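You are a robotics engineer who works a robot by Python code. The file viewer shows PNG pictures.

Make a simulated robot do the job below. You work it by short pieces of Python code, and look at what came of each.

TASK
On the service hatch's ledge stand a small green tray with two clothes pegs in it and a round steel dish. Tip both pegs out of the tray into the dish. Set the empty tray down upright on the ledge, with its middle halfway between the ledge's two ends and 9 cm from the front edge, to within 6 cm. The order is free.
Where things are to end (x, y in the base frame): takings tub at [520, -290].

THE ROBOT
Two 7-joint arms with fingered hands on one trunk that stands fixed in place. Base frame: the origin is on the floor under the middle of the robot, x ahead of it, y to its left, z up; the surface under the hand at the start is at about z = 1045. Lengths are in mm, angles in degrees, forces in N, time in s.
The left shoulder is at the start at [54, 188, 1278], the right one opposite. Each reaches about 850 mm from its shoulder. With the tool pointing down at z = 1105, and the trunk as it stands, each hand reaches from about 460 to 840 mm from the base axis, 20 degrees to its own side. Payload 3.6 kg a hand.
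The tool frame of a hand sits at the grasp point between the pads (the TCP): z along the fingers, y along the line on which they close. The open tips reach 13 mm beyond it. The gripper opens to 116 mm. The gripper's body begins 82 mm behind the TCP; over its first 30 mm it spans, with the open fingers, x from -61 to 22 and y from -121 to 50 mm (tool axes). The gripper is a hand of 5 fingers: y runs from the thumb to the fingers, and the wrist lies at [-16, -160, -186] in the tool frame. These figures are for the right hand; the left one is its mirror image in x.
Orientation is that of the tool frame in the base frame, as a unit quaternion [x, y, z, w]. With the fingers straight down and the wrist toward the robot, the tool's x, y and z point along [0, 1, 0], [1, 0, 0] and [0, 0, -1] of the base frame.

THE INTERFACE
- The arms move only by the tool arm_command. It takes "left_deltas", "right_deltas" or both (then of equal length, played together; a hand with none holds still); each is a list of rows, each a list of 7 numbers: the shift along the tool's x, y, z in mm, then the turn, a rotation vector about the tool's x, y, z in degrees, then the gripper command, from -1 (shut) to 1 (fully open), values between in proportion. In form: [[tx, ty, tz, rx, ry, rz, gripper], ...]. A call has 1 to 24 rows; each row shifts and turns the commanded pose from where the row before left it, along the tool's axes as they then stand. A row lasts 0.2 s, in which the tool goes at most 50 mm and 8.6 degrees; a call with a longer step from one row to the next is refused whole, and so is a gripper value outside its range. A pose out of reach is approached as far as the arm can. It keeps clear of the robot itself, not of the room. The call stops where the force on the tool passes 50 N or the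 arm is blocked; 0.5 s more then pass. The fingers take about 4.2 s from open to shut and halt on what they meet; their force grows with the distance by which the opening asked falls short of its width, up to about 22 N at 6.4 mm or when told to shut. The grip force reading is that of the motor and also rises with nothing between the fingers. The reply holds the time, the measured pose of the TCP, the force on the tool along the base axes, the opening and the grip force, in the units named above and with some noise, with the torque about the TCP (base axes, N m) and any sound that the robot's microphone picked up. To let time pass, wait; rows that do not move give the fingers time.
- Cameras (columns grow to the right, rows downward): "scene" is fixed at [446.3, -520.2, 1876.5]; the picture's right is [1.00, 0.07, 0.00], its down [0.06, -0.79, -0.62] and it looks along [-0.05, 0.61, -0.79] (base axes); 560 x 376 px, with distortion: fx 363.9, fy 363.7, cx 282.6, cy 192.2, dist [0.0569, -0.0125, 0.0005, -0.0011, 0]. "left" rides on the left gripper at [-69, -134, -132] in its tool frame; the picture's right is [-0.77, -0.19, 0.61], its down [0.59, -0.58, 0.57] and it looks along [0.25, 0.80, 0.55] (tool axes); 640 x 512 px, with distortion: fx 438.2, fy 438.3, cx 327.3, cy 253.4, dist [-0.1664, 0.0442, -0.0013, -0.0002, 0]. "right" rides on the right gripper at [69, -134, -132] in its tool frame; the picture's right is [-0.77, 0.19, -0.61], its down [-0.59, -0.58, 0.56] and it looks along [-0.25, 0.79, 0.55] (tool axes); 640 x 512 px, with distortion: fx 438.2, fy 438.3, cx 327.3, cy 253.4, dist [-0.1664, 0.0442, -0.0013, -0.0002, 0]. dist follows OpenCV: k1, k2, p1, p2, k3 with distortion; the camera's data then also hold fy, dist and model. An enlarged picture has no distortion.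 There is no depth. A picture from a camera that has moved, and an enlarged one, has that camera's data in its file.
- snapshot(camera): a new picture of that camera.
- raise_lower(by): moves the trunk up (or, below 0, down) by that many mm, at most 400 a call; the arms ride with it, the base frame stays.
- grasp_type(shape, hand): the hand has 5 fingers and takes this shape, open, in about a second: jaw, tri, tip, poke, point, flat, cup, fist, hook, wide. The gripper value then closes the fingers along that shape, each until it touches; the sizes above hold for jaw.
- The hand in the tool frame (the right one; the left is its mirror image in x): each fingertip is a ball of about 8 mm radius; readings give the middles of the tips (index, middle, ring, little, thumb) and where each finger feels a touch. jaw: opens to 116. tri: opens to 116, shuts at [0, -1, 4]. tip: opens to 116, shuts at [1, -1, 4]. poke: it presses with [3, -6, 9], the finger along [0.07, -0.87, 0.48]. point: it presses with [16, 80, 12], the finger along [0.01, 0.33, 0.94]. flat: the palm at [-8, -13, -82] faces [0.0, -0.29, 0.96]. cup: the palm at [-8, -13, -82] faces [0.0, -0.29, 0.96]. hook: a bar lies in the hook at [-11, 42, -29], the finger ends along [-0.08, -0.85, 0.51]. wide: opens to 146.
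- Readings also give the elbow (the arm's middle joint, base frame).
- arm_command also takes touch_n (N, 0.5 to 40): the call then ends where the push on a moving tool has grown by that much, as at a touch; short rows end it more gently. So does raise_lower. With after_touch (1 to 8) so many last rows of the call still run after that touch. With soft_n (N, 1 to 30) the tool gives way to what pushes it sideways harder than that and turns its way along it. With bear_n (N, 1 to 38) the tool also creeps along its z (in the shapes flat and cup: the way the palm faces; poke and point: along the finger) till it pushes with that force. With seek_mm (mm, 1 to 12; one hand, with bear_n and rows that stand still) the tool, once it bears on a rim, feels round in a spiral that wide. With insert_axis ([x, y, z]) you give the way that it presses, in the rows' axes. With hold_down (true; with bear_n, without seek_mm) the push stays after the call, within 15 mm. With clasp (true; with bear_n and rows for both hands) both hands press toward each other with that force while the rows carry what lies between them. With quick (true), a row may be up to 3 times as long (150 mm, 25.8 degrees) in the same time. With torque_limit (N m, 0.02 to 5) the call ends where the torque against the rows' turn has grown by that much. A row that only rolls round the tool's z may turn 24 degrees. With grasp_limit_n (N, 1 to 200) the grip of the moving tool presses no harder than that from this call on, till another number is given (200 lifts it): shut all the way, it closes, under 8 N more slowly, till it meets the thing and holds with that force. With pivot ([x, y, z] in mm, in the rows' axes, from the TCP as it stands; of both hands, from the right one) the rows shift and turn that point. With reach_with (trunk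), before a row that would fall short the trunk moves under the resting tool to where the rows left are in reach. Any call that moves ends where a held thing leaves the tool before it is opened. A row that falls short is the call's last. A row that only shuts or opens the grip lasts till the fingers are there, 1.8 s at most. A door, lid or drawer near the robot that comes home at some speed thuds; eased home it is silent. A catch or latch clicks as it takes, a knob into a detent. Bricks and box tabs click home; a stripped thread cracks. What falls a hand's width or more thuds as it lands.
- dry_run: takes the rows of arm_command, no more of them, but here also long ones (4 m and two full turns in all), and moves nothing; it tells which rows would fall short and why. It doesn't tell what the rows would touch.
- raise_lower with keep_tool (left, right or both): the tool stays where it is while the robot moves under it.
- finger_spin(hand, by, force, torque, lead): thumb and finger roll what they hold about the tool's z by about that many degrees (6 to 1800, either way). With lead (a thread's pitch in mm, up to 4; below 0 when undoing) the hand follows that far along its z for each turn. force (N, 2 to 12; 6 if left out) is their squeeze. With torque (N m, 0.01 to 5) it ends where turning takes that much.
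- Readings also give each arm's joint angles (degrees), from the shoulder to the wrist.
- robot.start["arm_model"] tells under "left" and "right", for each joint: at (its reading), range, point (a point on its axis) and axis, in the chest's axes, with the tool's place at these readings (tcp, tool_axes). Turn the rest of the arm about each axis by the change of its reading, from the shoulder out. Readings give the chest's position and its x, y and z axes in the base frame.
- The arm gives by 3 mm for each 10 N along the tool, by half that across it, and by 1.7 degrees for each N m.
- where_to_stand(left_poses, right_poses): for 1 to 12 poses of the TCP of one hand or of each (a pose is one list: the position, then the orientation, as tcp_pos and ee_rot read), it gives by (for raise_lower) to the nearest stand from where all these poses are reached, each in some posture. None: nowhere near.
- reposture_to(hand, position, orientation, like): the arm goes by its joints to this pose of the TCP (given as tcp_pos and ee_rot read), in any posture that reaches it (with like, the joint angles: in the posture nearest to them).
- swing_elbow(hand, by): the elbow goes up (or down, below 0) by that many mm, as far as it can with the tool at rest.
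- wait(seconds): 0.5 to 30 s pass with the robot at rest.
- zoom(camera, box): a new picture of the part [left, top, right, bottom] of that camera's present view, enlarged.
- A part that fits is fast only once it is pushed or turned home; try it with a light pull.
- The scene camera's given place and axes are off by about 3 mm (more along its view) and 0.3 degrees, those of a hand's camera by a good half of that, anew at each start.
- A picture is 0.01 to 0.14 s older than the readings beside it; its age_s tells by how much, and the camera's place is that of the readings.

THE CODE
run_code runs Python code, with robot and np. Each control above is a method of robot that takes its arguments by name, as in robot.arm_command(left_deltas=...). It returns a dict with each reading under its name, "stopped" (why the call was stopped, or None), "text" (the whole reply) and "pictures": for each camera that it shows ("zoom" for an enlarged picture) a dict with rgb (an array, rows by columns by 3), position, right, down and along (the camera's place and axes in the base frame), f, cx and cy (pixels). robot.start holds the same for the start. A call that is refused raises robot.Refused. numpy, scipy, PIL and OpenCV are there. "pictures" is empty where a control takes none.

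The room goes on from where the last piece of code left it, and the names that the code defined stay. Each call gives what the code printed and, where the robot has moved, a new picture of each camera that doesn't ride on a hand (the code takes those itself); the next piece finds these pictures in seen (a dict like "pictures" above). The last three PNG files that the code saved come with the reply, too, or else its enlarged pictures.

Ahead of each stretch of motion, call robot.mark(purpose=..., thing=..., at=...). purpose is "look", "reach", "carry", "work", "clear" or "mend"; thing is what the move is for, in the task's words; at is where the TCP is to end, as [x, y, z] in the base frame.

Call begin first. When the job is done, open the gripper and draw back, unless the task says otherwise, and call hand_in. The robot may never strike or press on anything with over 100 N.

Request:
begin()

```text
The code runs in /workdir/runs/start0.
time_s: 0.0
left_tcp_pos: [468.2, 174.2, 1321.7]
left_ee_rot: [0.706, 0.708, -0.001, 0.0]
left_force: [0.2, -0.5, 0.3]
left_wrist_torque: [0.03, 0.02, 0.01]
left_opening: 115.8
left_grasp_force: 0.0
left_shape: jaw
left_fingertips: [[-9.4, 65.5, 5.4], [9.6, 66.2, 4.6], [27.8, 66.6, -0.2], [44.3, 66.3, -20.1], [-0.1, -67.3, 3.5]]
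left_joint angles: [77.3, 62.7, -16.1, 122.4, 70.0, -115.1, 58.1]
left_elbow: [282.7, 401.4, 1310.5]
right_tcp_pos: [494.9, -284.0, 1302.8]
right_ee_rot: [0.707, 0.707, 0.0, 0.0]
right_force: [0.1, 0.4, -0.5]
right_wrist_torque: [-0.02, 0.03, -0.01]
right_opening: 115.8
right_grasp_force: 0.1
right_shape: jaw
right_fingertips: [[9.0, 66.6, 5.2], [-10.5, 66.0, 4.5], [-28.2, 65.6, -0.5], [-44.7, 66.2, -20.2], [-0.5, -66.7, 4.3]]
right_joint angles: [61.7, 85.4, -14.3, 115.0, 78.4, -90.5, 42.5]
right_elbow: [176.9, -475.7, 1315.9]
trunk travel left (down, up): [-457.0, 305.0]
chest position: [15.3, -0.0, 1265.3]
chest axes: [[0.9989, 0.0, -0.0477], [0.0, 1.0, -0.0002], [0.0477, 0.0002, 0.9989]]
at 0 s; pictures: scene
```

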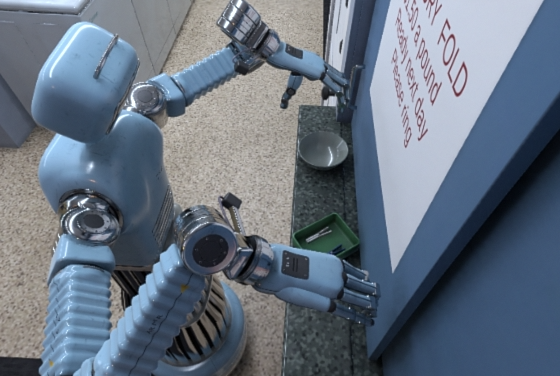

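```python
import numpy as np
from PIL import Image
print(robot.start.keys())
print(robot.start['arm_model'])
def save(p,name,scale=1):
    im=Image.fromarray(np.asarray(p['rgb']).astype(np.uint8))
    if scale!=1: im=im.resize((int(im.width*scale),int(im.height*scale)),Image.LANCZOS)
    im.save(name)
S0=robot.snapshot(camera='scene')['pictures']['scene']
print({k:v for k,v in S0.items() if k!='rgb'})
L0=robot.snapshot(camera='left')['pictures']['left']
R0=robot.snapshot(camera='right')['pictures']['right']
save(S0,'s0.png',2);save(L0,'l0.png',1.5);save(R0,'r0.png',1.5)
```

```text
dict_keys(['stopped', 'text', 'time_s', 'left_tcp_pos', 'left_ee_rot', 'left_force', 'left_wrist_torque', 'left_opening', 'left_grasp_force', 'left_shape', 'left_fingertips', 'left_joint angles', 'left_elbow', 'right_tcp_pos', 'right_ee_rot', 'right_force', 'right_wrist_torque', 'right_opening', 'right_grasp_force', 'right_shape', 'right_fingertips', 'right_joint angles', 'right_elbow', 'trunk travel left (down, up)', 'chest position', 'chest axes', 'pictures', 'arm_model'])
{'left': {'at': [77.27, 62.73, -16.06, 122.36, 70.0, -115.08, 58.12], 'range': [[-66.0, 170.0], [-23.0, 147.0], [-147.0, 147.0], [2.0, 144.0], [-164.0, 164.0], [-115.0, 115.0], [-172.0, 172.0]], 'point': [[19.6, 124.3, 0.1], [39.2, 187.7, 15.1], [103.2, 255.8, 21.1], [264.2, 401.5, 58.3], [285.1, 341.6, 131.1], [280.3, 191.0, 256.3], [322.9, 191.0, 221.4]], 'axis': [[0.0001, -0.9553, -0.2958], [0.2202, -0.2885, 0.9318], [-0.6831, -0.7275, -0.0638], [0.6083, -0.5184, -0.601], [0.0242, 0.769, -0.6388], [-0.5374, -0.5288, -0.6569], [-0.7737, -0.0006, 0.6335]], 'slides': [False, False, False, False, False, False, False], 'tcp': [449.0, 174.9, 77.6], 'tool_axes': [[-0.001, 1.0, -0.0002], [0.9989, 0.001, 0.0469], [0.0469, -0.0002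, -0.9989]]}, 'right': {'at': [61.72, 85.35, -14.28, 114.96, 78.37, -90.46, 42.48], 'range': [[-66.0, 170.0], [-23.0, 147.0], [-147.0, 147.0], [2.0, 144.0], [-164.0, 164.0], [-115.0, 115.0], [-172.0, 172.0]], 'point': [[19.6, -124.9, 0.1], [37.3, -189.8, 10.2], [68.0, -277.7, 20.1], [158.8, -473.8, 63.2], [218.0, -432.6, 127.5], [308.2, -300.4, 240.4], [350.8, -300.4, 205.5]], 'axis': [[-0.0001, -0.9554, 0.2953], [-0.4735, -0.2601, -0.8415], [0.3275, -0.9389, 0.1059], [-0.6756, -0.1544, 0.7209], [0.4606, 0.6751, 0.5763], [0.4276, -0.7377, 0.5224], [0.7741, 0.0003, -0.6331]], 'slides': [False, False, False, False, False, False, False], 'tcp': [477.0, -284.1, 61.8], 'tool_axes': [[-0.0001, 1.0, 0.0004], [0.9989, 0.0001, 0.0475], [0.0475, 0.0004, -0.9989]]}}
{'position': array([ 446.3, -520.2, 1876.5]), 'right': array([0.9973, 0.0741, 0.    ]), 'down': array([ 0.0583, -0.7852, -0.6166]), 'along': array([-0.0457,  0.6149, -0.7873]), 'f': 363.9, 'cx': 282.6, 'cy': 192.2, 'fy': 363.7, 'dist': array([ 0.0569, -0.0125,  0.0005, -0.0011,  0.    ]), 'model': 'radial', 'age_s': 0.046}
at 0 s; pictures: s0.png, l0.png, r0.png
```

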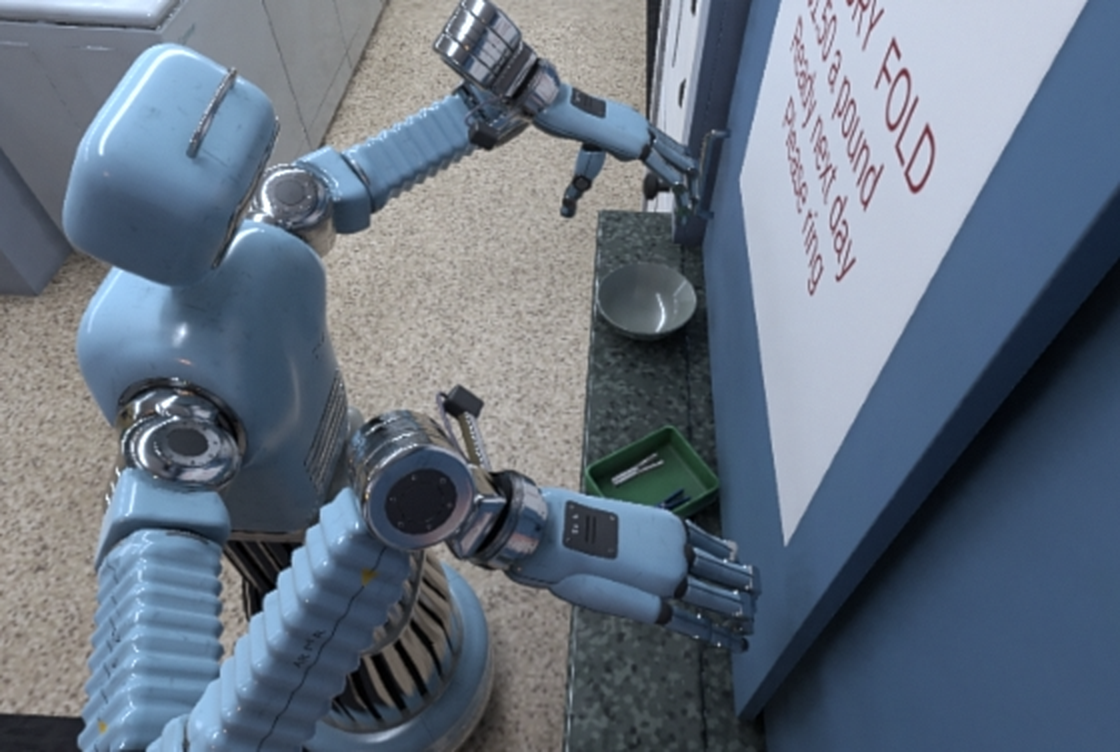

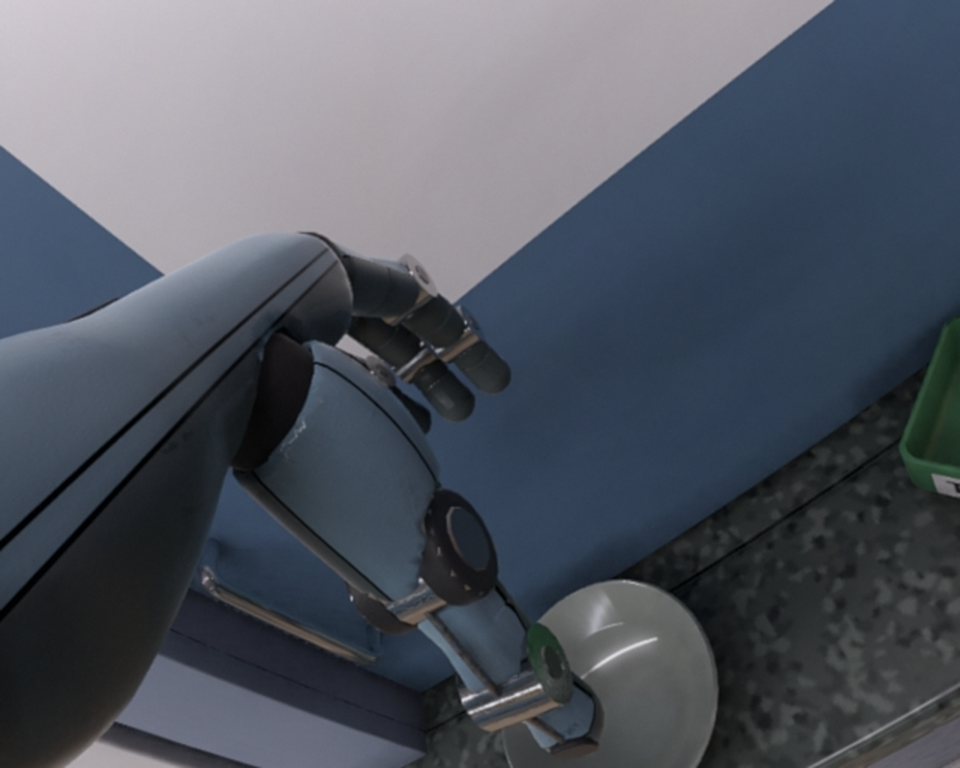

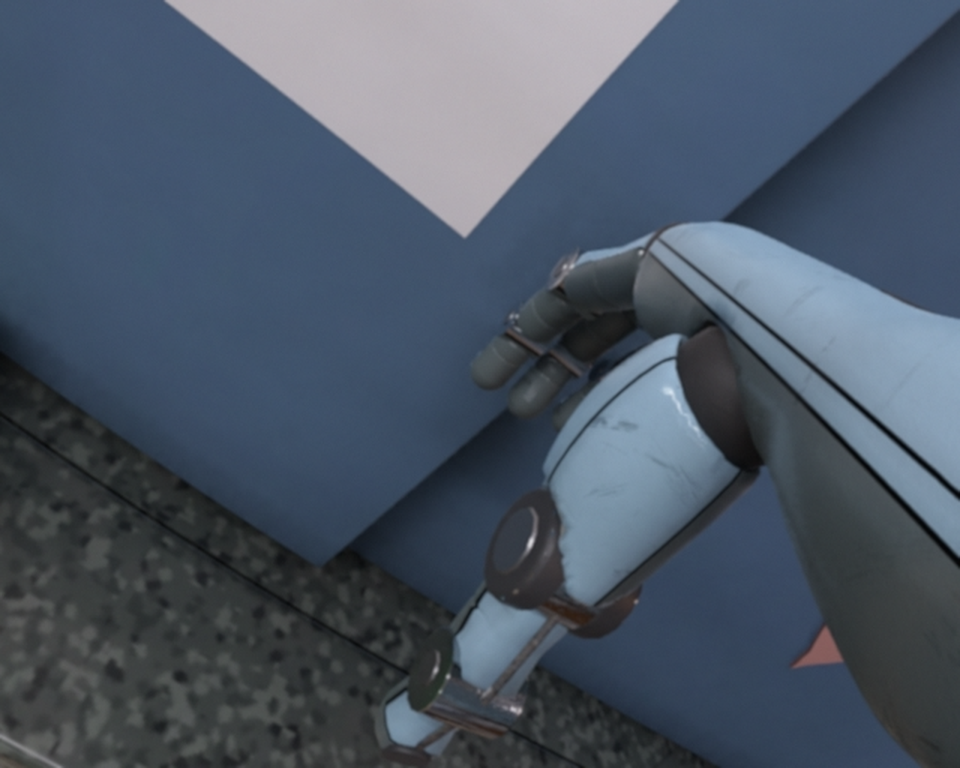

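```python
Z1=robot.zoom(camera='scene',box=[280,195,370,275])['pictures']['zoom']
Z2=robot.zoom(camera='scene',box=[280,95,370,180])['pictures']['zoom']
Z3=robot.zoom(camera='left',box=[540,190,640,350])['pictures']['zoom']
for z in (Z1,Z2,Z3): print(z['rgb'].shape,{k:v for k,v in z.items() if k!='rgb'})
save(Z1,'z1.png',2);save(Z2,'z2.png',2);save(Z3,'z3.png',1.5)
```

```text
(375, 560, 3) {'position': array([ 446.3, -520.2, 1876.5]), 'right': array([0.9973, 0.0741, 0.    ]), 'down': array([ 0.0583, -0.7852, -0.6166]), 'along': array([-0.0457,  0.6149, -0.7873]), 'f': 1713.4, 'cx': 80.8, 'cy': -13.4, 'age_s': 0.046}
(375, 560, 3) {'position': array([ 446.3, -520.2, 1876.5]), 'right': array([0.9973, 0.0741, 0.    ]), 'down': array([ 0.0583, -0.7852, -0.6166]), 'along': array([-0.0457,  0.6149, -0.7873]), 'f': 1612.5, 'cx': 92.5, 'cy': 429.2, 'age_s': 0.046}
(512, 640, 3) {'position': array([ 333.1,  107.2, 1454.3]), 'right': array([-0.1872, -0.7702, -0.6097]), 'down': array([-0.5783,  0.5881, -0.5654]), 'along': array([ 0.794 ,  0.2467, -0.5556]), 'f': 1274.2, 'cx': -475.0, 'cy': 200.9, 'age_s': 0.046}
at 0 s; pictures: z1.png, z2.png, z3.png
```

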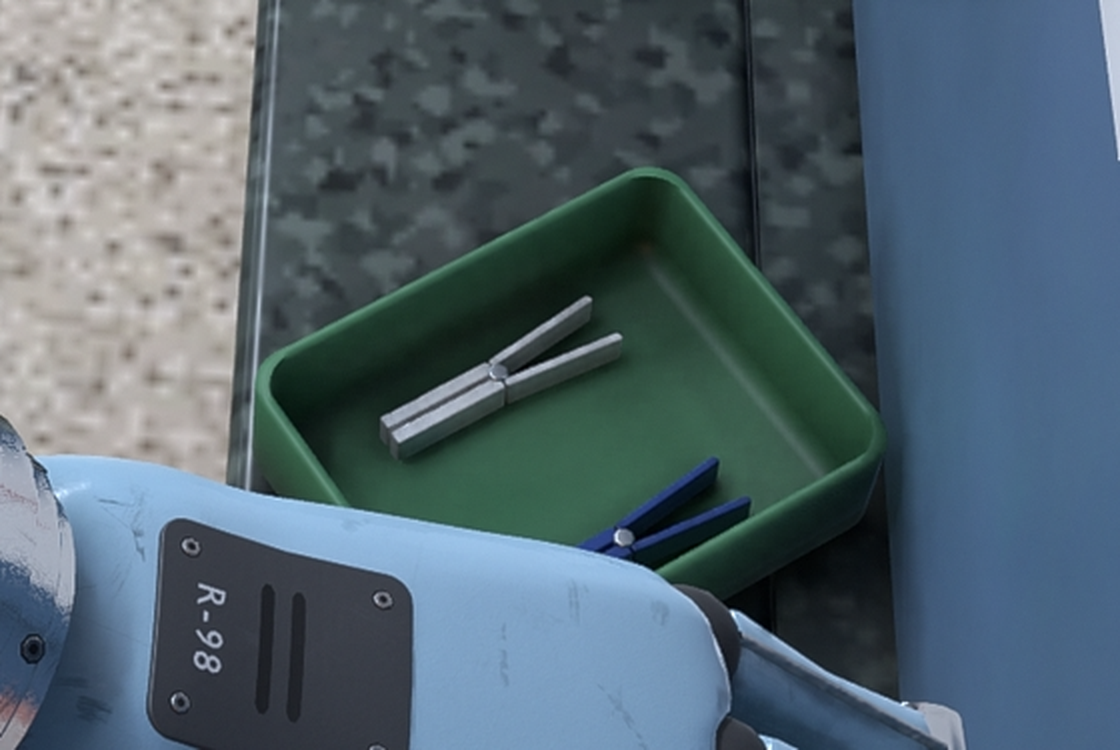

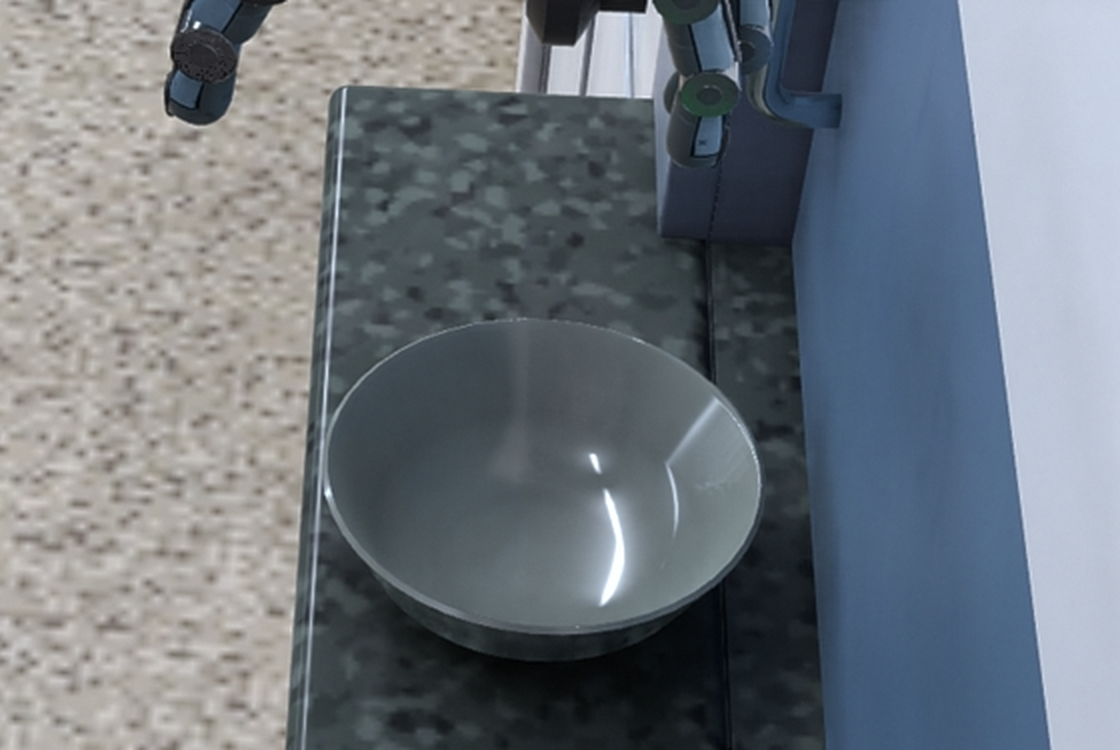

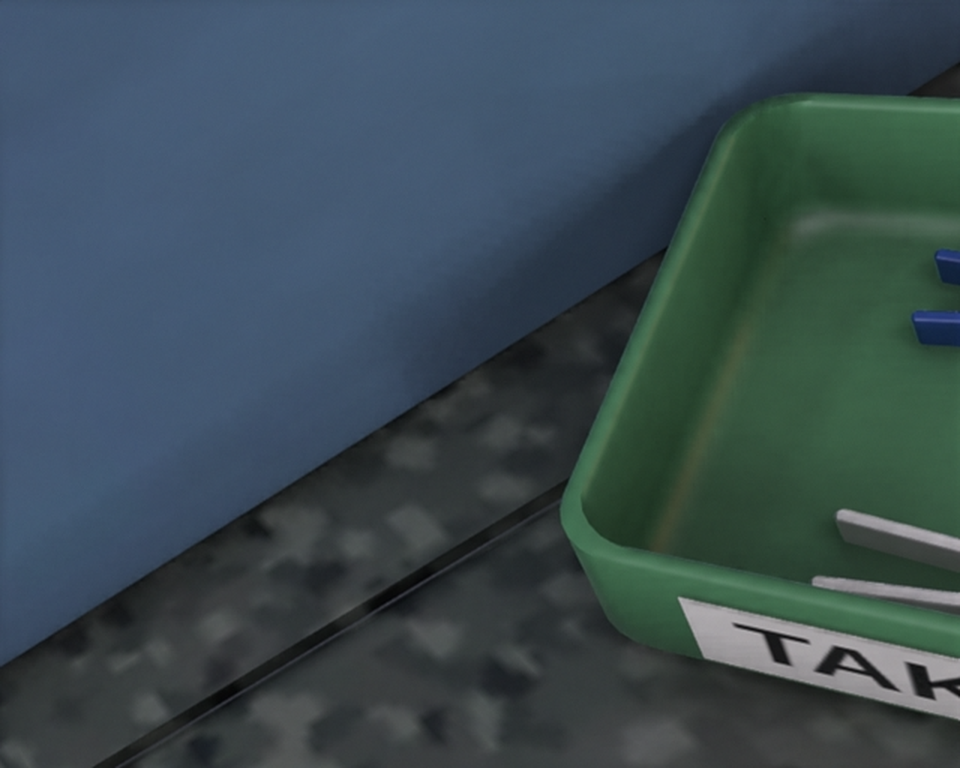

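```python
import cv2
from scipy.spatial.transform import Rotation as Rot
np.set_printoptions(precision=1,suppress=True)
def ray(p,u,v,s=1):
    u=(u+0.5)/s-0.5; v=(v+0.5)/s-0.5
    fy=p.get('fy',p['f'])
    if 'dist' in p and p['dist'] is not None:
        K=np.array([[p['f'],0,p['cx']],[0,fy,p['cy']],[0,0,1.]])
        x,y=cv2.undistortPointsIter(np.array([[[u,v]]],float),K,np.array(p['dist'],float),None,None,(3,100,1e-9))[0,0]
    else:
        x=(u-p['cx'])/p['f'];y=(v-p['cy'])/fy
    d=np.array(p['right'])*x+np.array(p['down'])*y+np.array(p['along'])
    return np.array(p['position'],float),d/np.linalg.norm(d)
def onz(p,u,v,z,s=1):
    o,d=ray(p,u,v,s);return o+d*(z-o[2])/d[2]
def onx(p,u,v,x,s=1):
    o,d=ray(p,u,v,s);return o+d*(x-o[0])/d[0]
def tri(*rs):
    A=np.zeros((3,3));b=np.zeros(3)
    for o,d in rs:
        M=np.eye(3)-np.outer(d,d);A+=M;b+=M@o
    X=np.linalg.solve(A,b)
    return X,[round(float(np.linalg.norm(np.cross(X-o,d))),1) for o,d in rs]
def proj(p,X,s=1):
    X=np.atleast_2d(np.array(X,float))-np.array(p['position'])
    c=np.stack([X@np.array(p['right']),X@np.array(p['down']),X@np.array(p['along'])],1)
    x=c[:,0]/c[:,2];y=c[:,1]/c[:,2]
    if 'dist' in p and p['dist'] is not None:
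        k1,k2,p1,p2,k3=p['dist'];r2=x*x+y*y;k=1+k1*r2+k2*r2**2+k3*r2**3
        x,y=x*k+2*p1*x*y+p2*(r2+2*x*x),y*k+p1*(r2+2*y*y)+2*p2*x*y
    return (np.stack([x*p['f']+p['cx'],y*p.get('fy',p['f'])+p['cy']],1)+0.5)*s-0.5
print('tray far corner',tri(ray(Z1,655,170,2),ray(Z3,570,525,1.5)))
print('tray right corner',tri(ray(Z1,882,440,2),ray(Z3,755,105,1.5)))
print('peg tip white',tri(ray(Z1,620,335,2),ray(Z3,840,512,1.5)))
print('peg tip white2',tri(ray(Z1,589,297,2),ray(Z3,815,579,1.5)))
print('peg tip blue',tri(ray(Z1,716,459,2),ray(Z3,914,314,1.5)))
print('peg tip blue2',tri(ray(Z1,748,498,2),ray(Z3,937,253,1.5)))
print('shutter corner',tri(ray(S0,742,718,2),ray(R0,320,566,1.5)))
print('sign corner R',tri(ray(S0,786,545,2),ray(R0,465,238,1.5)))
print('sign corner L',tri(ray(S0,740,180,2),ray(L0,330,400,1.5)))
print('frame corner',tri(ray(Z2,793,246,2),ray(L0,421,692,1.5)))
for nm,(p,u,v,s) in dict(edge1=(Z1,258,0,2),edge2=(Z1,228,480,2),edge3=(Z2,330,95,2),end=(Z2,650,99,2),sh1=(Z1,853,0,2),sh2=(Z1,899,690,2),sh3=(Z2,793,246,2),fr=(Z2,660,236,2),seam=(Z1,748,0,2)).items():
    print(nm,onz(p,u,v,1045,s))
```

```text
tray far corner (array([ 544. ,   35.7, 1090.2]), [1.3, 1.3])
tray right corner (array([ 601.9,  -46.4, 1088.4]), [0.2, 0.2])
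peg tip white (array([ 535.9,   -3.1, 1063.6]), [0.2, 0.2])
peg tip white2 (array([ 527.4,    8.7, 1063.8]), [0.3, 0.3])
peg tip blue (array([ 561.9,  -40. , 1062.6]), [0.5, 0.5])
peg tip blue2 (array([ 570.1,  -51.7, 1062.8]), [0.4, 0.4])
shutter corner (array([ 614.8, -305.9, 1050. ]), [1.9, 1.9])
sign corner R (array([ 608.9, -236.8, 1312.8]), [1.2, 1.2])
sign corner L (array([ 606.6,  258.7, 1314.4]), [0.3, 0.3])
frame corner (array([ 606.1,  429.1, 1058.5]), [0.3, 0.3])
edge1 [ 428.1  121.2 1045. ]
edge2 [ 429.3  -46.6 1045. ]
edge3 [ 427.1  522.6 1045. ]
end [ 555.4  529.6 1045. ]
sh1 [ 609.9  134.7 1045. ]
sh2 [ 610.5  -96.6 1045. ]
sh3 [ 609.   445.3 1045. ]
fr [ 558.   447.3 1045. ]
seam [ 577.8  132.3 1045. ]
at 0 s; pictures: none, as the robot has not moved
```

```python
Z4=robot.zoom(camera='left',box=[320,370,500,512])['pictures']['zoom']
save(Z4,'z4.png',1.5)
for nm,(u,v) in dict(a1=(290,347),a2=(620,175),b1=(682,183),b2=(877,411),c1=(868,467),c2=(700,563),d1=(259,398),d2=(330,500)).items():
    print(nm,onz(Z1,u,v,1089,2))
# rectified top view at rim height
def rect(p,z,x0,x1,y0,y1,sc):
    xs=np.arange(x0,x1,1/sc);ys=np.arange(y1,y0,-1/sc)
    X,Y=np.meshgrid(xs,ys)
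    uv=proj(p,np.stack([X.ravel(),Y.ravel(),np.full(X.size,z)],1))
    im=cv2.remap(np.asarray(p['rgb']).astype(np.uint8),uv[:,0].reshape(X.shape).astype(np.float32),uv[:,1].reshape(X.shape).astype(np.float32),cv2.INTER_CUBIC)
    im=im.copy()
    for x in range(int(np.ceil(x0/20)*20),x1,20):
        for y in range(int(np.ceil(y0/20)*20),y1,20):
            cv2.circle(im,(int((x-x0)*sc),int((y1-y)*sc)),1,(255,255,0),-1)
        cv2.putText(im,str(x),(int((x-x0)*sc)-12,12),0,0.4,(255,0,0))
    for y in range(int(np.ceil(y0/20)*20),y1,20): cv2.putText(im,str(y),(0,int((y1-y)*sc)+4),0,0.4,(255,0,0))
    return im
Image.fromarray(rect(Z1,1089,410,630,-140,80,4)).save('rt.png')
```

```text
a1 [ 444.3  -29.8 1089. ]
a2 [ 533.3   33.2 1089. ]
b1 [ 550.5   31.7 1089. ]
b2 [ 600.7  -38.1 1089. ]
c1 [ 597.4  -55.3 1089. ]
c2 [ 552.9  -86.9 1089. ]
d1 [ 436.9  -46.3 1089. ]
d2 [ 457.1  -75.6 1089. ]
at 0 s; pictures: z4.png, rt.png
```

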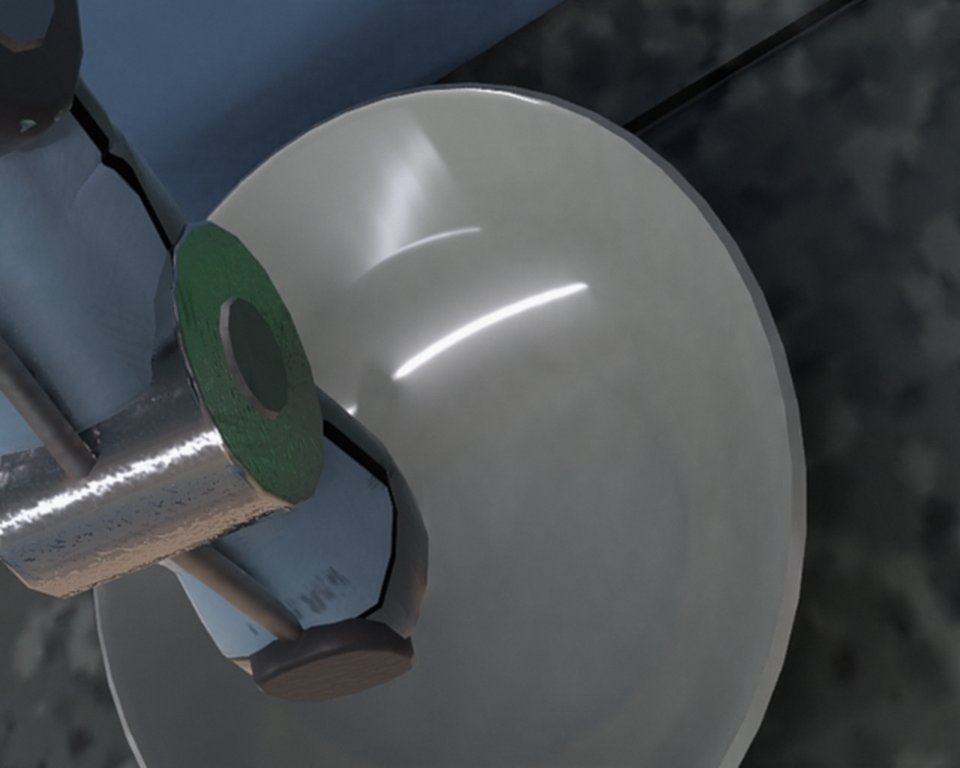

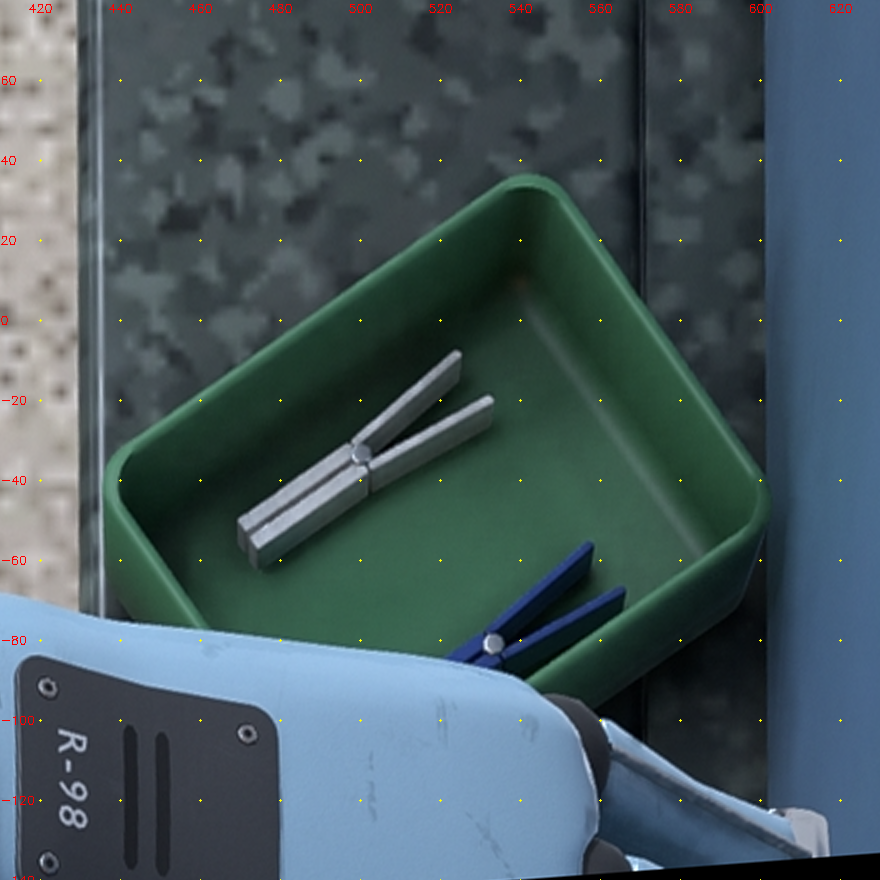

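```python
from scipy.optimize import least_squares
ptsA=[(324,470),(340,405),(400,349),(470,323),(530,318),(630,336),(720,391),(762,480),(740,555),(670,612),(570,634),(460,616),(370,561)]
ptsB=[(210,216),(300,137),(450,83),(560,97),(650,147),(740,250),(795,400),(806,520),(780,680),(745,765),(95,600),(108,690),(135,760)]
def res(q):
    r=[]
    for u,v in ptsA: r.append(np.linalg.norm(onz(Z2,u,v,q[2],2)[:2]-q[:2])-q[3])
    for u,v in ptsB: r.append(np.linalg.norm(onz(Z4,u,v,q[2],1.5)[:2]-q[:2])-q[3])
    return r
o=least_squares(res,[510,270,1100,75]);print(o.x,o.fun)
ang=np.radians(35.3);e1=np.array([np.cos(ang),np.sin(ang),0]);e2=np.array([-np.sin(ang),np.cos(ang),0])
P={nm:onz(Z1,u,v,1089,2) for nm,(u,v) in dict(a1=(290,347),a2=(620,175),b1=(682,183),b2=(877,411),c1=(868,467),c2=(700,563),d1=(259,398),d2=(330,500)).items()}
for k,v in P.items(): print(k,round(v@e1,1),round(v@e2,1))
print(tri(ray(Z1,640,250,2),ray(Z3,655,565,1.5)))
for z in (1045,1050): print(onz(Z1,862,520,z,2)@e2,onz(Z1,730,598,z,2)@e2,onz(Z3,700,660,z,1.5)@e2,onz(Z3,950,718,z,1.5)@e2)
for z in (1040,1045,1050,1055): print(z,onz(Z1,748,0,z,2),onz(Z3,330,632,z,1.5),onz(R0,230,570,z,1.5),'|',onz(Z1,853,0,z,2),onz(Z3,330,460,z,1.5),onz(R0,160,465,z,1.5))
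```

```text
[ 508.7  259.6 1102.2   73.8] [-0.4  0.1  0.5  1.1  0.8  0.5  0.5  0.   0.2  1.   0.8 -0.2 -0.9 -1.1
 -1.   0.   0.3  0.1  0.  -0.4 -0.3  0.   0.3 -1.1 -0.3 -0.6]
a1 345.4 -281.1
a2 454.4 -281.1
b1 467.6 -292.2
b2 468.2 -378.2
c1 455.6 -390.4
c2 401.0 -390.4
d1 329.9 -290.2
d2 329.4 -325.9
(array([ 542.7,   25.5, 1065.1]), [1.5, 1.5])
-386.3511279378331 -386.7964151128207 -285.0894494557341 -285.3348950245771
-388.13165412054036 -388.57426368172764 -282.88941250936 -283.1318597204112
1040 [ 578.6  136.2 1040. ] [ 581.9   77.1 1040. ] [ 580.3 -256.8 1040. ] | [ 610.9  138.6 1040. ] [ 618.5   52.  1040. ] [ 616.9 -181.1 1040. ]
1045 [ 577.8  132.3 1045. ] [ 578.9   77.5 1045. ] [ 577.5 -256.3 1045. ] | [ 609.9  134.7 1045. ] [ 615.    52.7 1045. ] [ 613.7 -181.5 1045. ]
1050 [ 577.   128.4 1050. ] [ 575.9   77.8 1050. ] [ 574.8 -255.7 1050. ] | [ 608.9  130.8 1050. ] [ 611.6   53.3 1050. ] [ 610.5 -182.  1050. ]
1055 [ 576.2  124.5 1055. ] [ 572.9   78.2 1055. ] [ 572.  -255.2 1055. ] | [ 607.9  126.8 1055. ] [ 608.1   54.  1055. ] [ 607.2 -182.4 1055. ]
at 0 s; pictures: none, as the robot has not moved
```

```python
AM=robot.start['arm_model']
CP=np.array(robot.start['chest position']);CA=np.array(robot.start['chest axes']).T
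def fk(h,q):
    m=AM[h];R=np.eye(3);t=np.zeros(3);pts=[]
    for i in range(7):
        p=np.array(m['point'][i]);a=np.array(m['axis'][i]);a=a/np.linalg.norm(a)
        pts.append(CP+CA@(R@p+t))
        Ri=Rot.from_rotvec(a*np.radians(q[i]-m['at'][i])).as_matrix()
        t=t+R@(p-Ri@p);R=R@Ri
    return CP+CA@(R@np.array(m['tcp'])+t),CA@R@np.array(m['tool_axes']).T,np.array(pts)
def ik(h,p,R,q0):
    rg=np.array(AM[h]['range'])
    def f(q):
        a,b,_=fk(h,q);return np.r_[a-p,Rot.from_matrix(R.T@b).as_rotvec()*300,0.02*(q-q0)]
    o=least_squares(f,np.clip(q0,rg[:,0]+.1,rg[:,1]-.1),bounds=(rg[:,0],rg[:,1]));return o.x,np.linalg.norm(o.fun[:6])
Rz=lambda a:Rot.from_euler('z',a,degrees=True).as_matrix()
Rx=lambda a:Rot.from_euler('x',a,degrees=True).as_matrix()
Ry=lambda a:Rot.from_euler('y',a,degrees=True).as_matrix()
# tray frame: origin at rim centre, x=e1, y=e2, z up
TC=np.array([519.5,-43.5,1089.]);TYAW=35.3
G_R=np.array([[1,0,0],[0,-1,0],[0,0,-1.]]).T@Rx(-12)
G_p=np.array([0,52.5,-13.])
print(G_R.round(2).tolist())
def trayR(yaw,tilt): return Rz(yaw)@Ry(-tilt)
def tool_from_tray(c,R): return c+R@G_p,R@G_R
DISH=np.array([508.7,259.6,1102.])
def pour_pose(yaw,tilt,off,z):
    R=trayR(yaw,tilt);lip=DISH+Rz(yaw)@np.array([off,0,0]);lip[2]=z
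    return lip-R@np.array([-69,0,0]),R
def interp(p0,R0_,p1,R1_,n):
    rv=Rot.from_matrix(R0_.T@R1_).as_rotvec()
    return [(p0+(p1-p0)*s,R0_@Rot.from_rotvec(rv*s).as_matrix()) for s in np.linspace(0,1,n+1)[1:]]
p0=np.array(robot.start['left_tcp_pos']);R0_=Rot.from_quat(robot.start['left_ee_rot']).as_matrix()
for yaw in (55,65,80):
    keys=[(p0,R0_),tool_from_tray(TC,trayR(TYAW,0)),tool_from_tray(np.array([500,160,1165.]),trayR(yaw,0)),tool_from_tray(*pour_pose(yaw,60,-30,1135)),tool_from_tray(*pour_pose(yaw,95,18,1112)),tool_from_tray(*pour_pose(yaw,130,18,1108)),tool_from_tray(*pour_pose(yaw,60,-30,1135)),tool_from_tray(np.array([500,60,1165.]),trayR(yaw,0)),tool_from_tray(np.array([518,-290,1089.]),trayR(yaw,0))]
    q=np.array(robot.start['left_joint angles']);print('yaw',yaw)
    for a,b in zip(keys[:-1],keys[1:]):
        for p,R in interp(*a,*b,6): q,e=ik('left',p,R,q)
        pts=fk('left',q)[2];print(b[0],q,round(e,1),'elbow',pts[3],'wrist',pts[5])
print('handle',tri(ray(Z2,840,110,2),ray(L0,378,632,1.5)),onx(Z2,840,110,608,2),onx(S0,727,134,608,2),tri(ray(Z2,760,100,2),ray(L0,370,660,1.5)))
```

```text
[[1.0, 0.0, 0.0], [0.0, -0.98, -0.21], [0.0, 0.21, -0.98]]
yaw 55
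[ 489.2   -0.7 1076. ] [ 38.7  45.8 -27.9 121.4  60.9 -57.    5.8] 0.0 elbow [ 235.5  382.3 1105.8] wrist [ 389.5  168.2 1225. ]
[ 457.   190.1 1152. ] [ 14.6  68.6   8.4 132.6  75.6 -59.7  12. ] 0.0 elbow [ 111.5  480.2 1164.1] wrist [ 306.2  315.5 1301. ]
[ 474.7  302.6 1188.3] [ -5.1  71.5  19.6 143.2  38.1 -52.  -16.1] 0.0 elbow [  40.6  491.9 1172.9] wrist [ 245.3  315.6 1276.8]
[ 480.   310.1 1181.9] [-50.3 123.1  18.6 141.1 -40.1 -69.3  46.1] 0.0 elbow [ 116.2  462.8 1392.9] wrist [ 234.   299.4 1185.1]
[ 456.3  276.3 1169.2] [ -66.   147.    12.6  135.9  -55.3 -104.    29.5] 27.9 elbow [ 221.3  397.  1391.3] wrist [ 220.9  298.9 1119. ]
[ 474.7  302.6 1188.3] [-62.7 102.9  57.4 140.1   7.1 -35.5  34.3] 0.0 elbow [  29.6  492.1 1354.8] wrist [ 245.3  315.6 1276.8]
[ 457.    90.1 1152. ] [-66.  128.8  69.4 133.5  38.6 -26.1  76.5] 0.0 elbow [ 155.2  442.4 1398.5] wrist [ 306.3  215.5 1301.1]
[ 475.  -259.9 1076. ] [-66.  147.   76.  133.5  25.1 -29.  101.6] 244.5 elbow [ 229.   375.7 1412.1] wrist [ 298.6  118.  1300.3]
yaw 65
[ 489.2   -0.7 1076. ] [ 38.7  45.8 -27.9 121.4  60.9 -57.    5.8] 0.0 elbow [ 235.5  382.3 1105.8] wrist [ 389.5  168.2 1225. ]
[ 452.4  182.2 1152. ] [ 17.6  65.6   6.  140.4  60.4 -68.4  29.7] 0.0 elbow [ 125.4  472.  1152.3] wrist [ 282.2  279.5 1301. ]
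[ 467.8  296.1 1188.3] [-66.  111.1  62.  144.    9.6 -55.3  40.5] 5.1 elbow [  70.2  482.6 1372. ] wrist [ 244.4  271.5 1278. ]
[ 471.7  304.4 1181.9] [-66.  130.4  37.  144.  -26.2 -85.9  38.7] 0.8 elbow [ 159.3  445.6 1386.5] wrist [ 231.9  251.3 1184.6]
[ 454.2  266.9 1169.2] [ -66.   147.    20.   140.9  -43.3 -106.2   22.1] 43.8 elbow [ 223.5  394.2 1392.6] wrist [ 218.1  262.2 1135. ]
[ 467.8  296.1 1188.3] [-66.  111.1  62.  144.    9.6 -55.3  40.5] 5.1 elbow [  70.2  482.6 1372. ] wrist [ 244.4  271.5 1277.9]
[ 452.4   82.2 1152. ] [-66.  133.2  72.5 138.8  33.4 -43.2  91.2] 0.0 elbow [ 174.9  427.9 1403.8] wrist [ 282.2  179.4 1301.1]
[ 470.4 -267.8 1076. ] [-66.  147.   77.6 135.3  28.8 -35.4 104.7] 263.0 elbow [ 228.9  375.4 1412.9] wrist [ 288.3  113.7 1304.4]
yaw 80
[ 489.2   -0.7 1076. ] [ 38.7  45.8 -27.9 121.4  60.9 -57.    5.8] 0.0 elbow [ 235.5  382.3 1105.8] wrist [ 389.5  168.2 1225. ]
[ 448.3  169.1 1152. ] [ 30.3  47.5   0.1 144.   41.9 -96.7  38.3] 20.2 elbow [ 198.4  406.5 1097.8] wrist [ 280.9  226.3 1308.7]
[ 459.7  284.2 1188.3] [  29.9   23.8    0.   144.    -7.8 -103.7  -39. ] 36.8 elbow [ 213.6  301.2 1026.2] wrist [ 286.2  193.9 1285. ]
[ 461.3  293.3 1181.9] [  3.8  -8.9   0.1 144.  -28.  -51.  -87. ] 18.1 elbow [ 69.5 143.6 956.7] wrist [ 259.4  173.5 1173. ]
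[ 454.2  252.6 1169.2] [ -13.5  -12.1   -4.4  136.5  -30.5  -12.3 -111.2] 0.0 elbow [-19.1 124.4 963.3] wrist [ 240.1  163.8 1085.8]
[ 459.7  284.2 1188.3] [  29.9   23.4    0.2  144.    -8.1 -103.6  -39.5] 36.8 elbow [ 213.6  298.9 1025.2] wrist [ 286.2  193.9 1284.9]
[ 448.3   69.1 1152. ] [  36.1  -21.5    0.1  144.   -19.8 -113.9  -16.3] 13.5 elbow [ 202.8   57.8 1030.7] wrist [ 272.7  113.3 1306.1]
[ 466.3 -280.9 1076. ] [ 52.7 -23.  -48.1  85.7 -25.1 -94.5  52.5] 0.0 elbow [ 232.7   17.3 1083. ] wrist [ 276.7 -231.  1225.1]
handle (array([ 605.9,  388.6, 1152.1]), [3.1, 3.1]) [ 608.   397.3 1149. ] [ 608.   426.2 1270.4] (array([ 578.2,  386.5, 1160.2]), [0.0, 0.0])
at 0 s; pictures: none, as the robot has not moved
```

```python
def rows_from(p,R,poses,grips):
    out=[]
    if np.isscalar(grips): grips=[grips]*len(poses)
    for (p1,R1),g in zip(poses,grips):
        out.append([float(x) for x in np.r_[R.T@(p1-p),Rot.from_matrix(R.T@R1).as_rotvec(degrees=True),g]]);p,R=p1,R1
    return out
for yaw in (35,45,55):
    keys=[(p0,R0_),tool_from_tray(TC+[0,0,60],trayR(TYAW,0)),tool_from_tray(TC,trayR(TYAW,0)),tool_from_tray(np.array([500,160,1165.]),trayR(yaw,0)),tool_from_tray(*pour_pose(yaw,60,-30,1135)),tool_from_tray(*pour_pose(yaw,95,18,1112)),tool_from_tray(*pour_pose(yaw,115,18,1108)),tool_from_tray(*pour_pose(yaw,135,18,1108)),tool_from_tray(*pour_pose(yaw,60,-30,1135)),tool_from_tray(np.array([500,60,1165.]),trayR(yaw,0)),tool_from_tray(np.array([518,-290,1089.]),trayR(60,0))]
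    q=np.array(robot.start['left_joint angles']);print('yaw',yaw)
    for a,b in zip(keys[:-1],keys[1:]):
        for p,R in interp(*a,*b,6): q,e=ik('left',p,R,q)
        pts=fk('left',q)[2];print(b[0],q,round(e,1),'elbow',pts[3],'wrist',pts[5])
    print(robot.dry_run(left_deltas=rows_from(p0,R0_,keys[1:],0))['text'])
```

```text
yaw 35
[ 489.2   -0.7 1136. ] [ 45.   45.3 -22.7 122.3  65.3 -65.1   9. ] 0.0 elbow [ 260.3  374.4 1128.3] wrist [ 389.5  168.2 1285. ]
[ 489.2   -0.7 1076. ] [ 37.6  43.8 -25.9 121.3  60.5 -59.1   4.3] 0.0 elbow [ 233.8  375.4 1096.2] wrist [ 389.5  168.2 1225. ]
[ 469.9  203.  1152. ] [ 21.7  63.9   7.2 113.9 100.4 -67.5 -23.7] 0.0 elbow [ 142.   466.  1150.9] wrist [ 371.1  372.4 1301. ]
[ 491.5  311.6 1188.3] [  0.3  57.1  28.6 126.4  82.  -52.9 -70.1] 0.0 elbow [  54.6  461.8 1105.7] wrist [ 280.3  402.3 1276.8]
[ 499.   316.9 1181.9] [  -7.8   43.7   23.9  128.1   81.9  -32.2 -116.9] 0.0 elbow [  11.   416.7 1047.1] wrist [ 264.2  391.  1185. ]
[ 479.1  303.  1176. ] [ -10.1   29.4   23.8  127.   100.   -32.7 -162.9] 0.0 elbow [  -7.8  355.5 1000.3] wrist [ 250.8  381.6 1127.7]
[ 460.9  290.2 1166. ] [  -1.6    9.2   35.4  131.9   89.8  -55.2 -172. ] 57.0 elbow [ 35.1 259.2 958.3] wrist [ 238.4  367.1 1133.7]
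[ 491.5  311.6 1188.3] [ 23.6  24.9  43.2 127.7  68.  -93.5 -81.1] 0.0 elbow [ 173.7  331.1 1017.3] wrist [ 280.3  402.3 1276.8]
[ 469.9  103.  1152. ] [  39.3   11.4   22.8  123.8   60.  -112.9  -19.6] 0.0 elbow [ 255.3  237.7 1038. ] wrist [ 371.1  272.4 1301. ]
[ 472.5 -263.8 1076. ] [ 37.4 -23.  -36.7  98.8 -17.  -80.2  19.9] 0.0 elbow [ 193.2   35.1 1038.5] wrist [ 311.4 -152.  1225. ]
every row is in reach
left fingertips at the last pose, as now bent (base frame): [[523.0, -303.0, 1083.0], [532.0, -287.0, 1083.0], [540.0, -270.0, 1088.0], [545.0, -255.0, 1108.0], [414.0, -230.0, 1056.0]]
yaw 45
[ 489.2   -0.7 1136. ] [ 45.   45.3 -22.7 122.3  65.3 -65.1   9. ] 0.0 elbow [ 260.3  374.4 1128.3] wrist [ 389.5  168.2 1285. ]
[ 489.2   -0.7 1076. ] [ 37.6  43.8 -25.9 121.3  60.5 -59.1   4.3] 0.0 elbow [ 233.8  375.4 1096.2] wrist [ 389.5  168.2 1225. ]
[ 462.9  197.1 1152. ] [ 16.9  65.5   9.3 123.7  89.2 -62.4  -7.5] 0.0 elbow [ 122.4  472.8 1152.1] wrist [ 336.2  346.8 1301. ]
[ 482.7  307.9 1188.3] [ -4.9  63.4  25.8 135.6  61.3 -47.4 -44.9] 0.0 elbow [  35.8  477.3 1134.4] wrist [ 259.   360.5 1276.8]
[ 489.2  314.4 1181.9] [-12.9  51.8  16.4 136.7  33.8 -24.1 -68.7] 0.0 elbow [  -7.1  442.3 1080.1] wrist [ 245.1  346.6 1185. ]
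[ 472.   297.2 1176. ] [-17.3  44.9   9.8 134.8  19.3  -7.2 -82.5] 0.0 elbow [ -34.9  414.7 1054.5] wrist [ 233.5  335.  1127.7]
[ 456.3  281.5 1166. ] [-18.7  40.7   4.7 127.5   7.3  12.1 -94.7] 0.0 elbow [ -46.1  395.4 1039.3] wrist [ 235.5  337.  1072. ]
[ 482.7  307.9 1188.3] [ -3.9  61.8  26.  135.6  61.5 -49.  -46. ] 0.0 elbow [  38.9  473.8 1126.8] wrist [ 259.   360.5 1276.8]
[ 462.9   97.1 1152. ] [ 31.3  52.   -3.6 132.1  68.9 -71.9  10.9] 0.0 elbow [ 197.1  420.7 1116.1] wrist [ 336.2  246.8 1301. ]
[ 472.5 -263.8 1076. ] [ 57.6  -3.5 -51.8  99.8   1.3 -84.3  48.7] 0.0 elbow [ 293.3  104.1 1091.4] wrist [ 311.4 -152.  1225.1]
every row is in reach
left fingertips at the last pose, as now bent (base frame): [[523.0, -303.0, 1083.0], [532.0, -287.0, 1083.0], [540.0, -271.0, 1088.0], [545.0, -255.0, 1108.0], [415.0, -230.0, 1056.0]]
yaw 55
[ 489.2   -0.7 1136. ] [ 45.   45.3 -22.7 122.3  65.3 -65.1   9. ] 0.0 elbow [ 260.3  374.4 1128.3] wrist [ 389.5  168.2 1285. ]
[ 489.2   -0.7 1076. ] [ 37.6  43.8 -25.9 121.3  60.5 -59.1   4.3] 0.0 elbow [ 233.8  375.4 1096.2] wrist [ 389.5  168.2 1225. ]
[ 457.   190.1 1152. ] [ 15.4  65.1   9.7 132.6  74.8 -63.3  10.9] 0.0 elbow [ 117.1  472.7 1148.5] wrist [ 306.2  315.5 1301. ]
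[ 474.7  302.6 1188.3] [ -3.8  69.1  19.8 143.3  39.2 -53.8 -18.9] 0.0 elbow [  43.8  487.6 1160.3] wrist [ 245.3  315.6 1276.8]
[ 480.   310.1 1181.9] [-50.3 123.1  18.6 141.1 -40.1 -69.3  46.1] 0.0 elbow [ 116.2  462.8 1392.9] wrist [ 234.   299.4 1185.1]
[ 466.1  290.2 1176. ] [-66.  144.3  17.2 137.4 -48.7 -99.5  39.6] 0.0 elbow [ 212.2  405.8 1391. ] wrist [ 224.6  286.  1127.8]
[ 453.3  272.  1166. ] [ -66.   147.    11.4  135.2  -58.  -104.3   25.8] 37.7 elbow [ 220.9  397.5 1391.2] wrist [ 220.6  304.8 1117. ]
[ 474.7  302.6 1188.3] [-62.2 102.8  56.9 140.1   7.2 -35.5  34.1] 0.0 elbow [  29.5  492.2 1354.4] wrist [ 245.3  315.6 1276.8]
[ 457.    90.1 1152. ] [-66.  128.8  69.4 133.5  38.6 -26.1  76.5] 0.0 elbow [ 155.2  442.4 1398.5] wrist [ 306.3  215.5 1301.1]
[ 472.5 -263.8 1076. ] [-66.  147.   76.8 134.5  26.9 -32.2 103.1] 253.2 elbow [ 229.   375.6 1412.5] wrist [ 293.2  115.8 1302.2]
left hand would fall short: row 7, 8, 10 (row 7: joint 1, 2 at its end (1 is at the shoulder); short by 22.0 mm and 17.0 degrees; another posture of the arm reaches the last pose; with reach_with the robot looks for a place from which the rows are in reach)
left fingertips at the last pose, as now bent (base frame): [[523.0, -303.0, 1083.0], [532.0, -287.0, 1083.0], [540.0, -271.0, 1088.0], [545.0, -255.0, 1108.0], [414.0, -230.0, 1056.0]]
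at 0 s; pictures: scene
```

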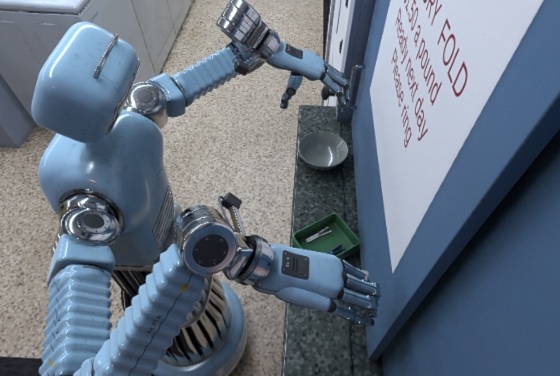

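```python
from scipy.interpolate import PchipInterpolator
cmd=[p0.copy(),R0_.copy()]
def ease(n): 
    t=np.linspace(0,1,n+1)[1:];return 0.5-0.5*np.cos(np.pi*t)
def go(poses,grips,**kw):
    global last
    rows=rows_from(cmd[0],cmd[1],poses,grips)
    last=robot.arm_command(left_deltas=rows,**kw)
    if last['stopped'] is None: cmd[0],cmd[1]=poses[-1][0].copy(),poses[-1][1].copy()
    else: cmd[0],cmd[1]=np.array(last['left_tcp_pos']),Rot.from_quat(last['left_ee_rot']).as_matrix()
    print('stopped',last['stopped']);print('\n'.join(l for l in last['text'].split('\n') if not l.startswith('right_') or 'tcp' in l))
    print('err',np.array(last['left_tcp_pos'])-poses[-1][0],Rot.from_matrix(poses[-1][1].T@Rot.from_quat(last['left_ee_rot']).as_matrix()).as_rotvec(degrees=True))
    return last
gv=lambda w:2*w/116-1
pg,Rg=tool_from_tray(TC,trayR(TYAW,0))
pre=pg+[0,0,45]
rv=Rot.from_matrix(R0_.T@Rg).as_rotvec()
ctrl=np.array([pre[0]-8,pre[1]+15,1230.])
poses=[((1-s)**2*p0+2*s*(1-s)*ctrl+s*s*pre,R0_@Rot.from_rotvec(rv*s).as_matrix()) for s in ease(14)]
robot.mark(purpose='reach',thing='green tray',at=[float(x) for x in pg])
go(poses,gv(40))
L1=robot.snapshot(camera='left')['pictures']['left'];save(L1,'l1.png',1.5)
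Z5=robot.zoom(camera='scene',box=[270,170,380,270])['pictures']['zoom'];save(Z5,'z5.png',2)
```

```text
stopped None
time_s: 3.3
left_tcp_pos: [487.0, 1.1, 1119.7]
left_ee_rot: [0.948, 0.3, 0.033, 0.099]
left_force: [-0.6, 0.3, -0.8]
left_wrist_torque: [0.0, 0.01, 0.01]
left_opening: 41.2
left_grasp_force: 0.0
left_shape: jaw
left_fingertips: [[-8.9, 27.8, 5.0], [9.9, 28.1, 4.7], [27.6, 28.8, 0.1], [43.1, 31.8, -16.7], [-0.7, -29.5, 4.7]]
left_joint angles: [48.8, 54.8, -33.7, 122.7, 66.8, -52.9, 13.3]
left_elbow: [257.1, 404.9, 1168.1]
right_tcp_pos: [495.3, -283.7, 1302.6]
left joints allow a turn about the tool's z of: [110.0, -60.0]
trunk travel left (down, up): [-457.0, 305.0]
chest position: [15.2, 0.1, 1265.5]
chest axes: [[0.9989, 0.0, -0.0476], [0.0, 1.0, -0.0003], [0.0476, 0.0003, 0.9989]]
err [-2.2  1.8 -1.3] [0.  0.1 0.2]
at 3 s; pictures: scene, l1.png, z5.png
```

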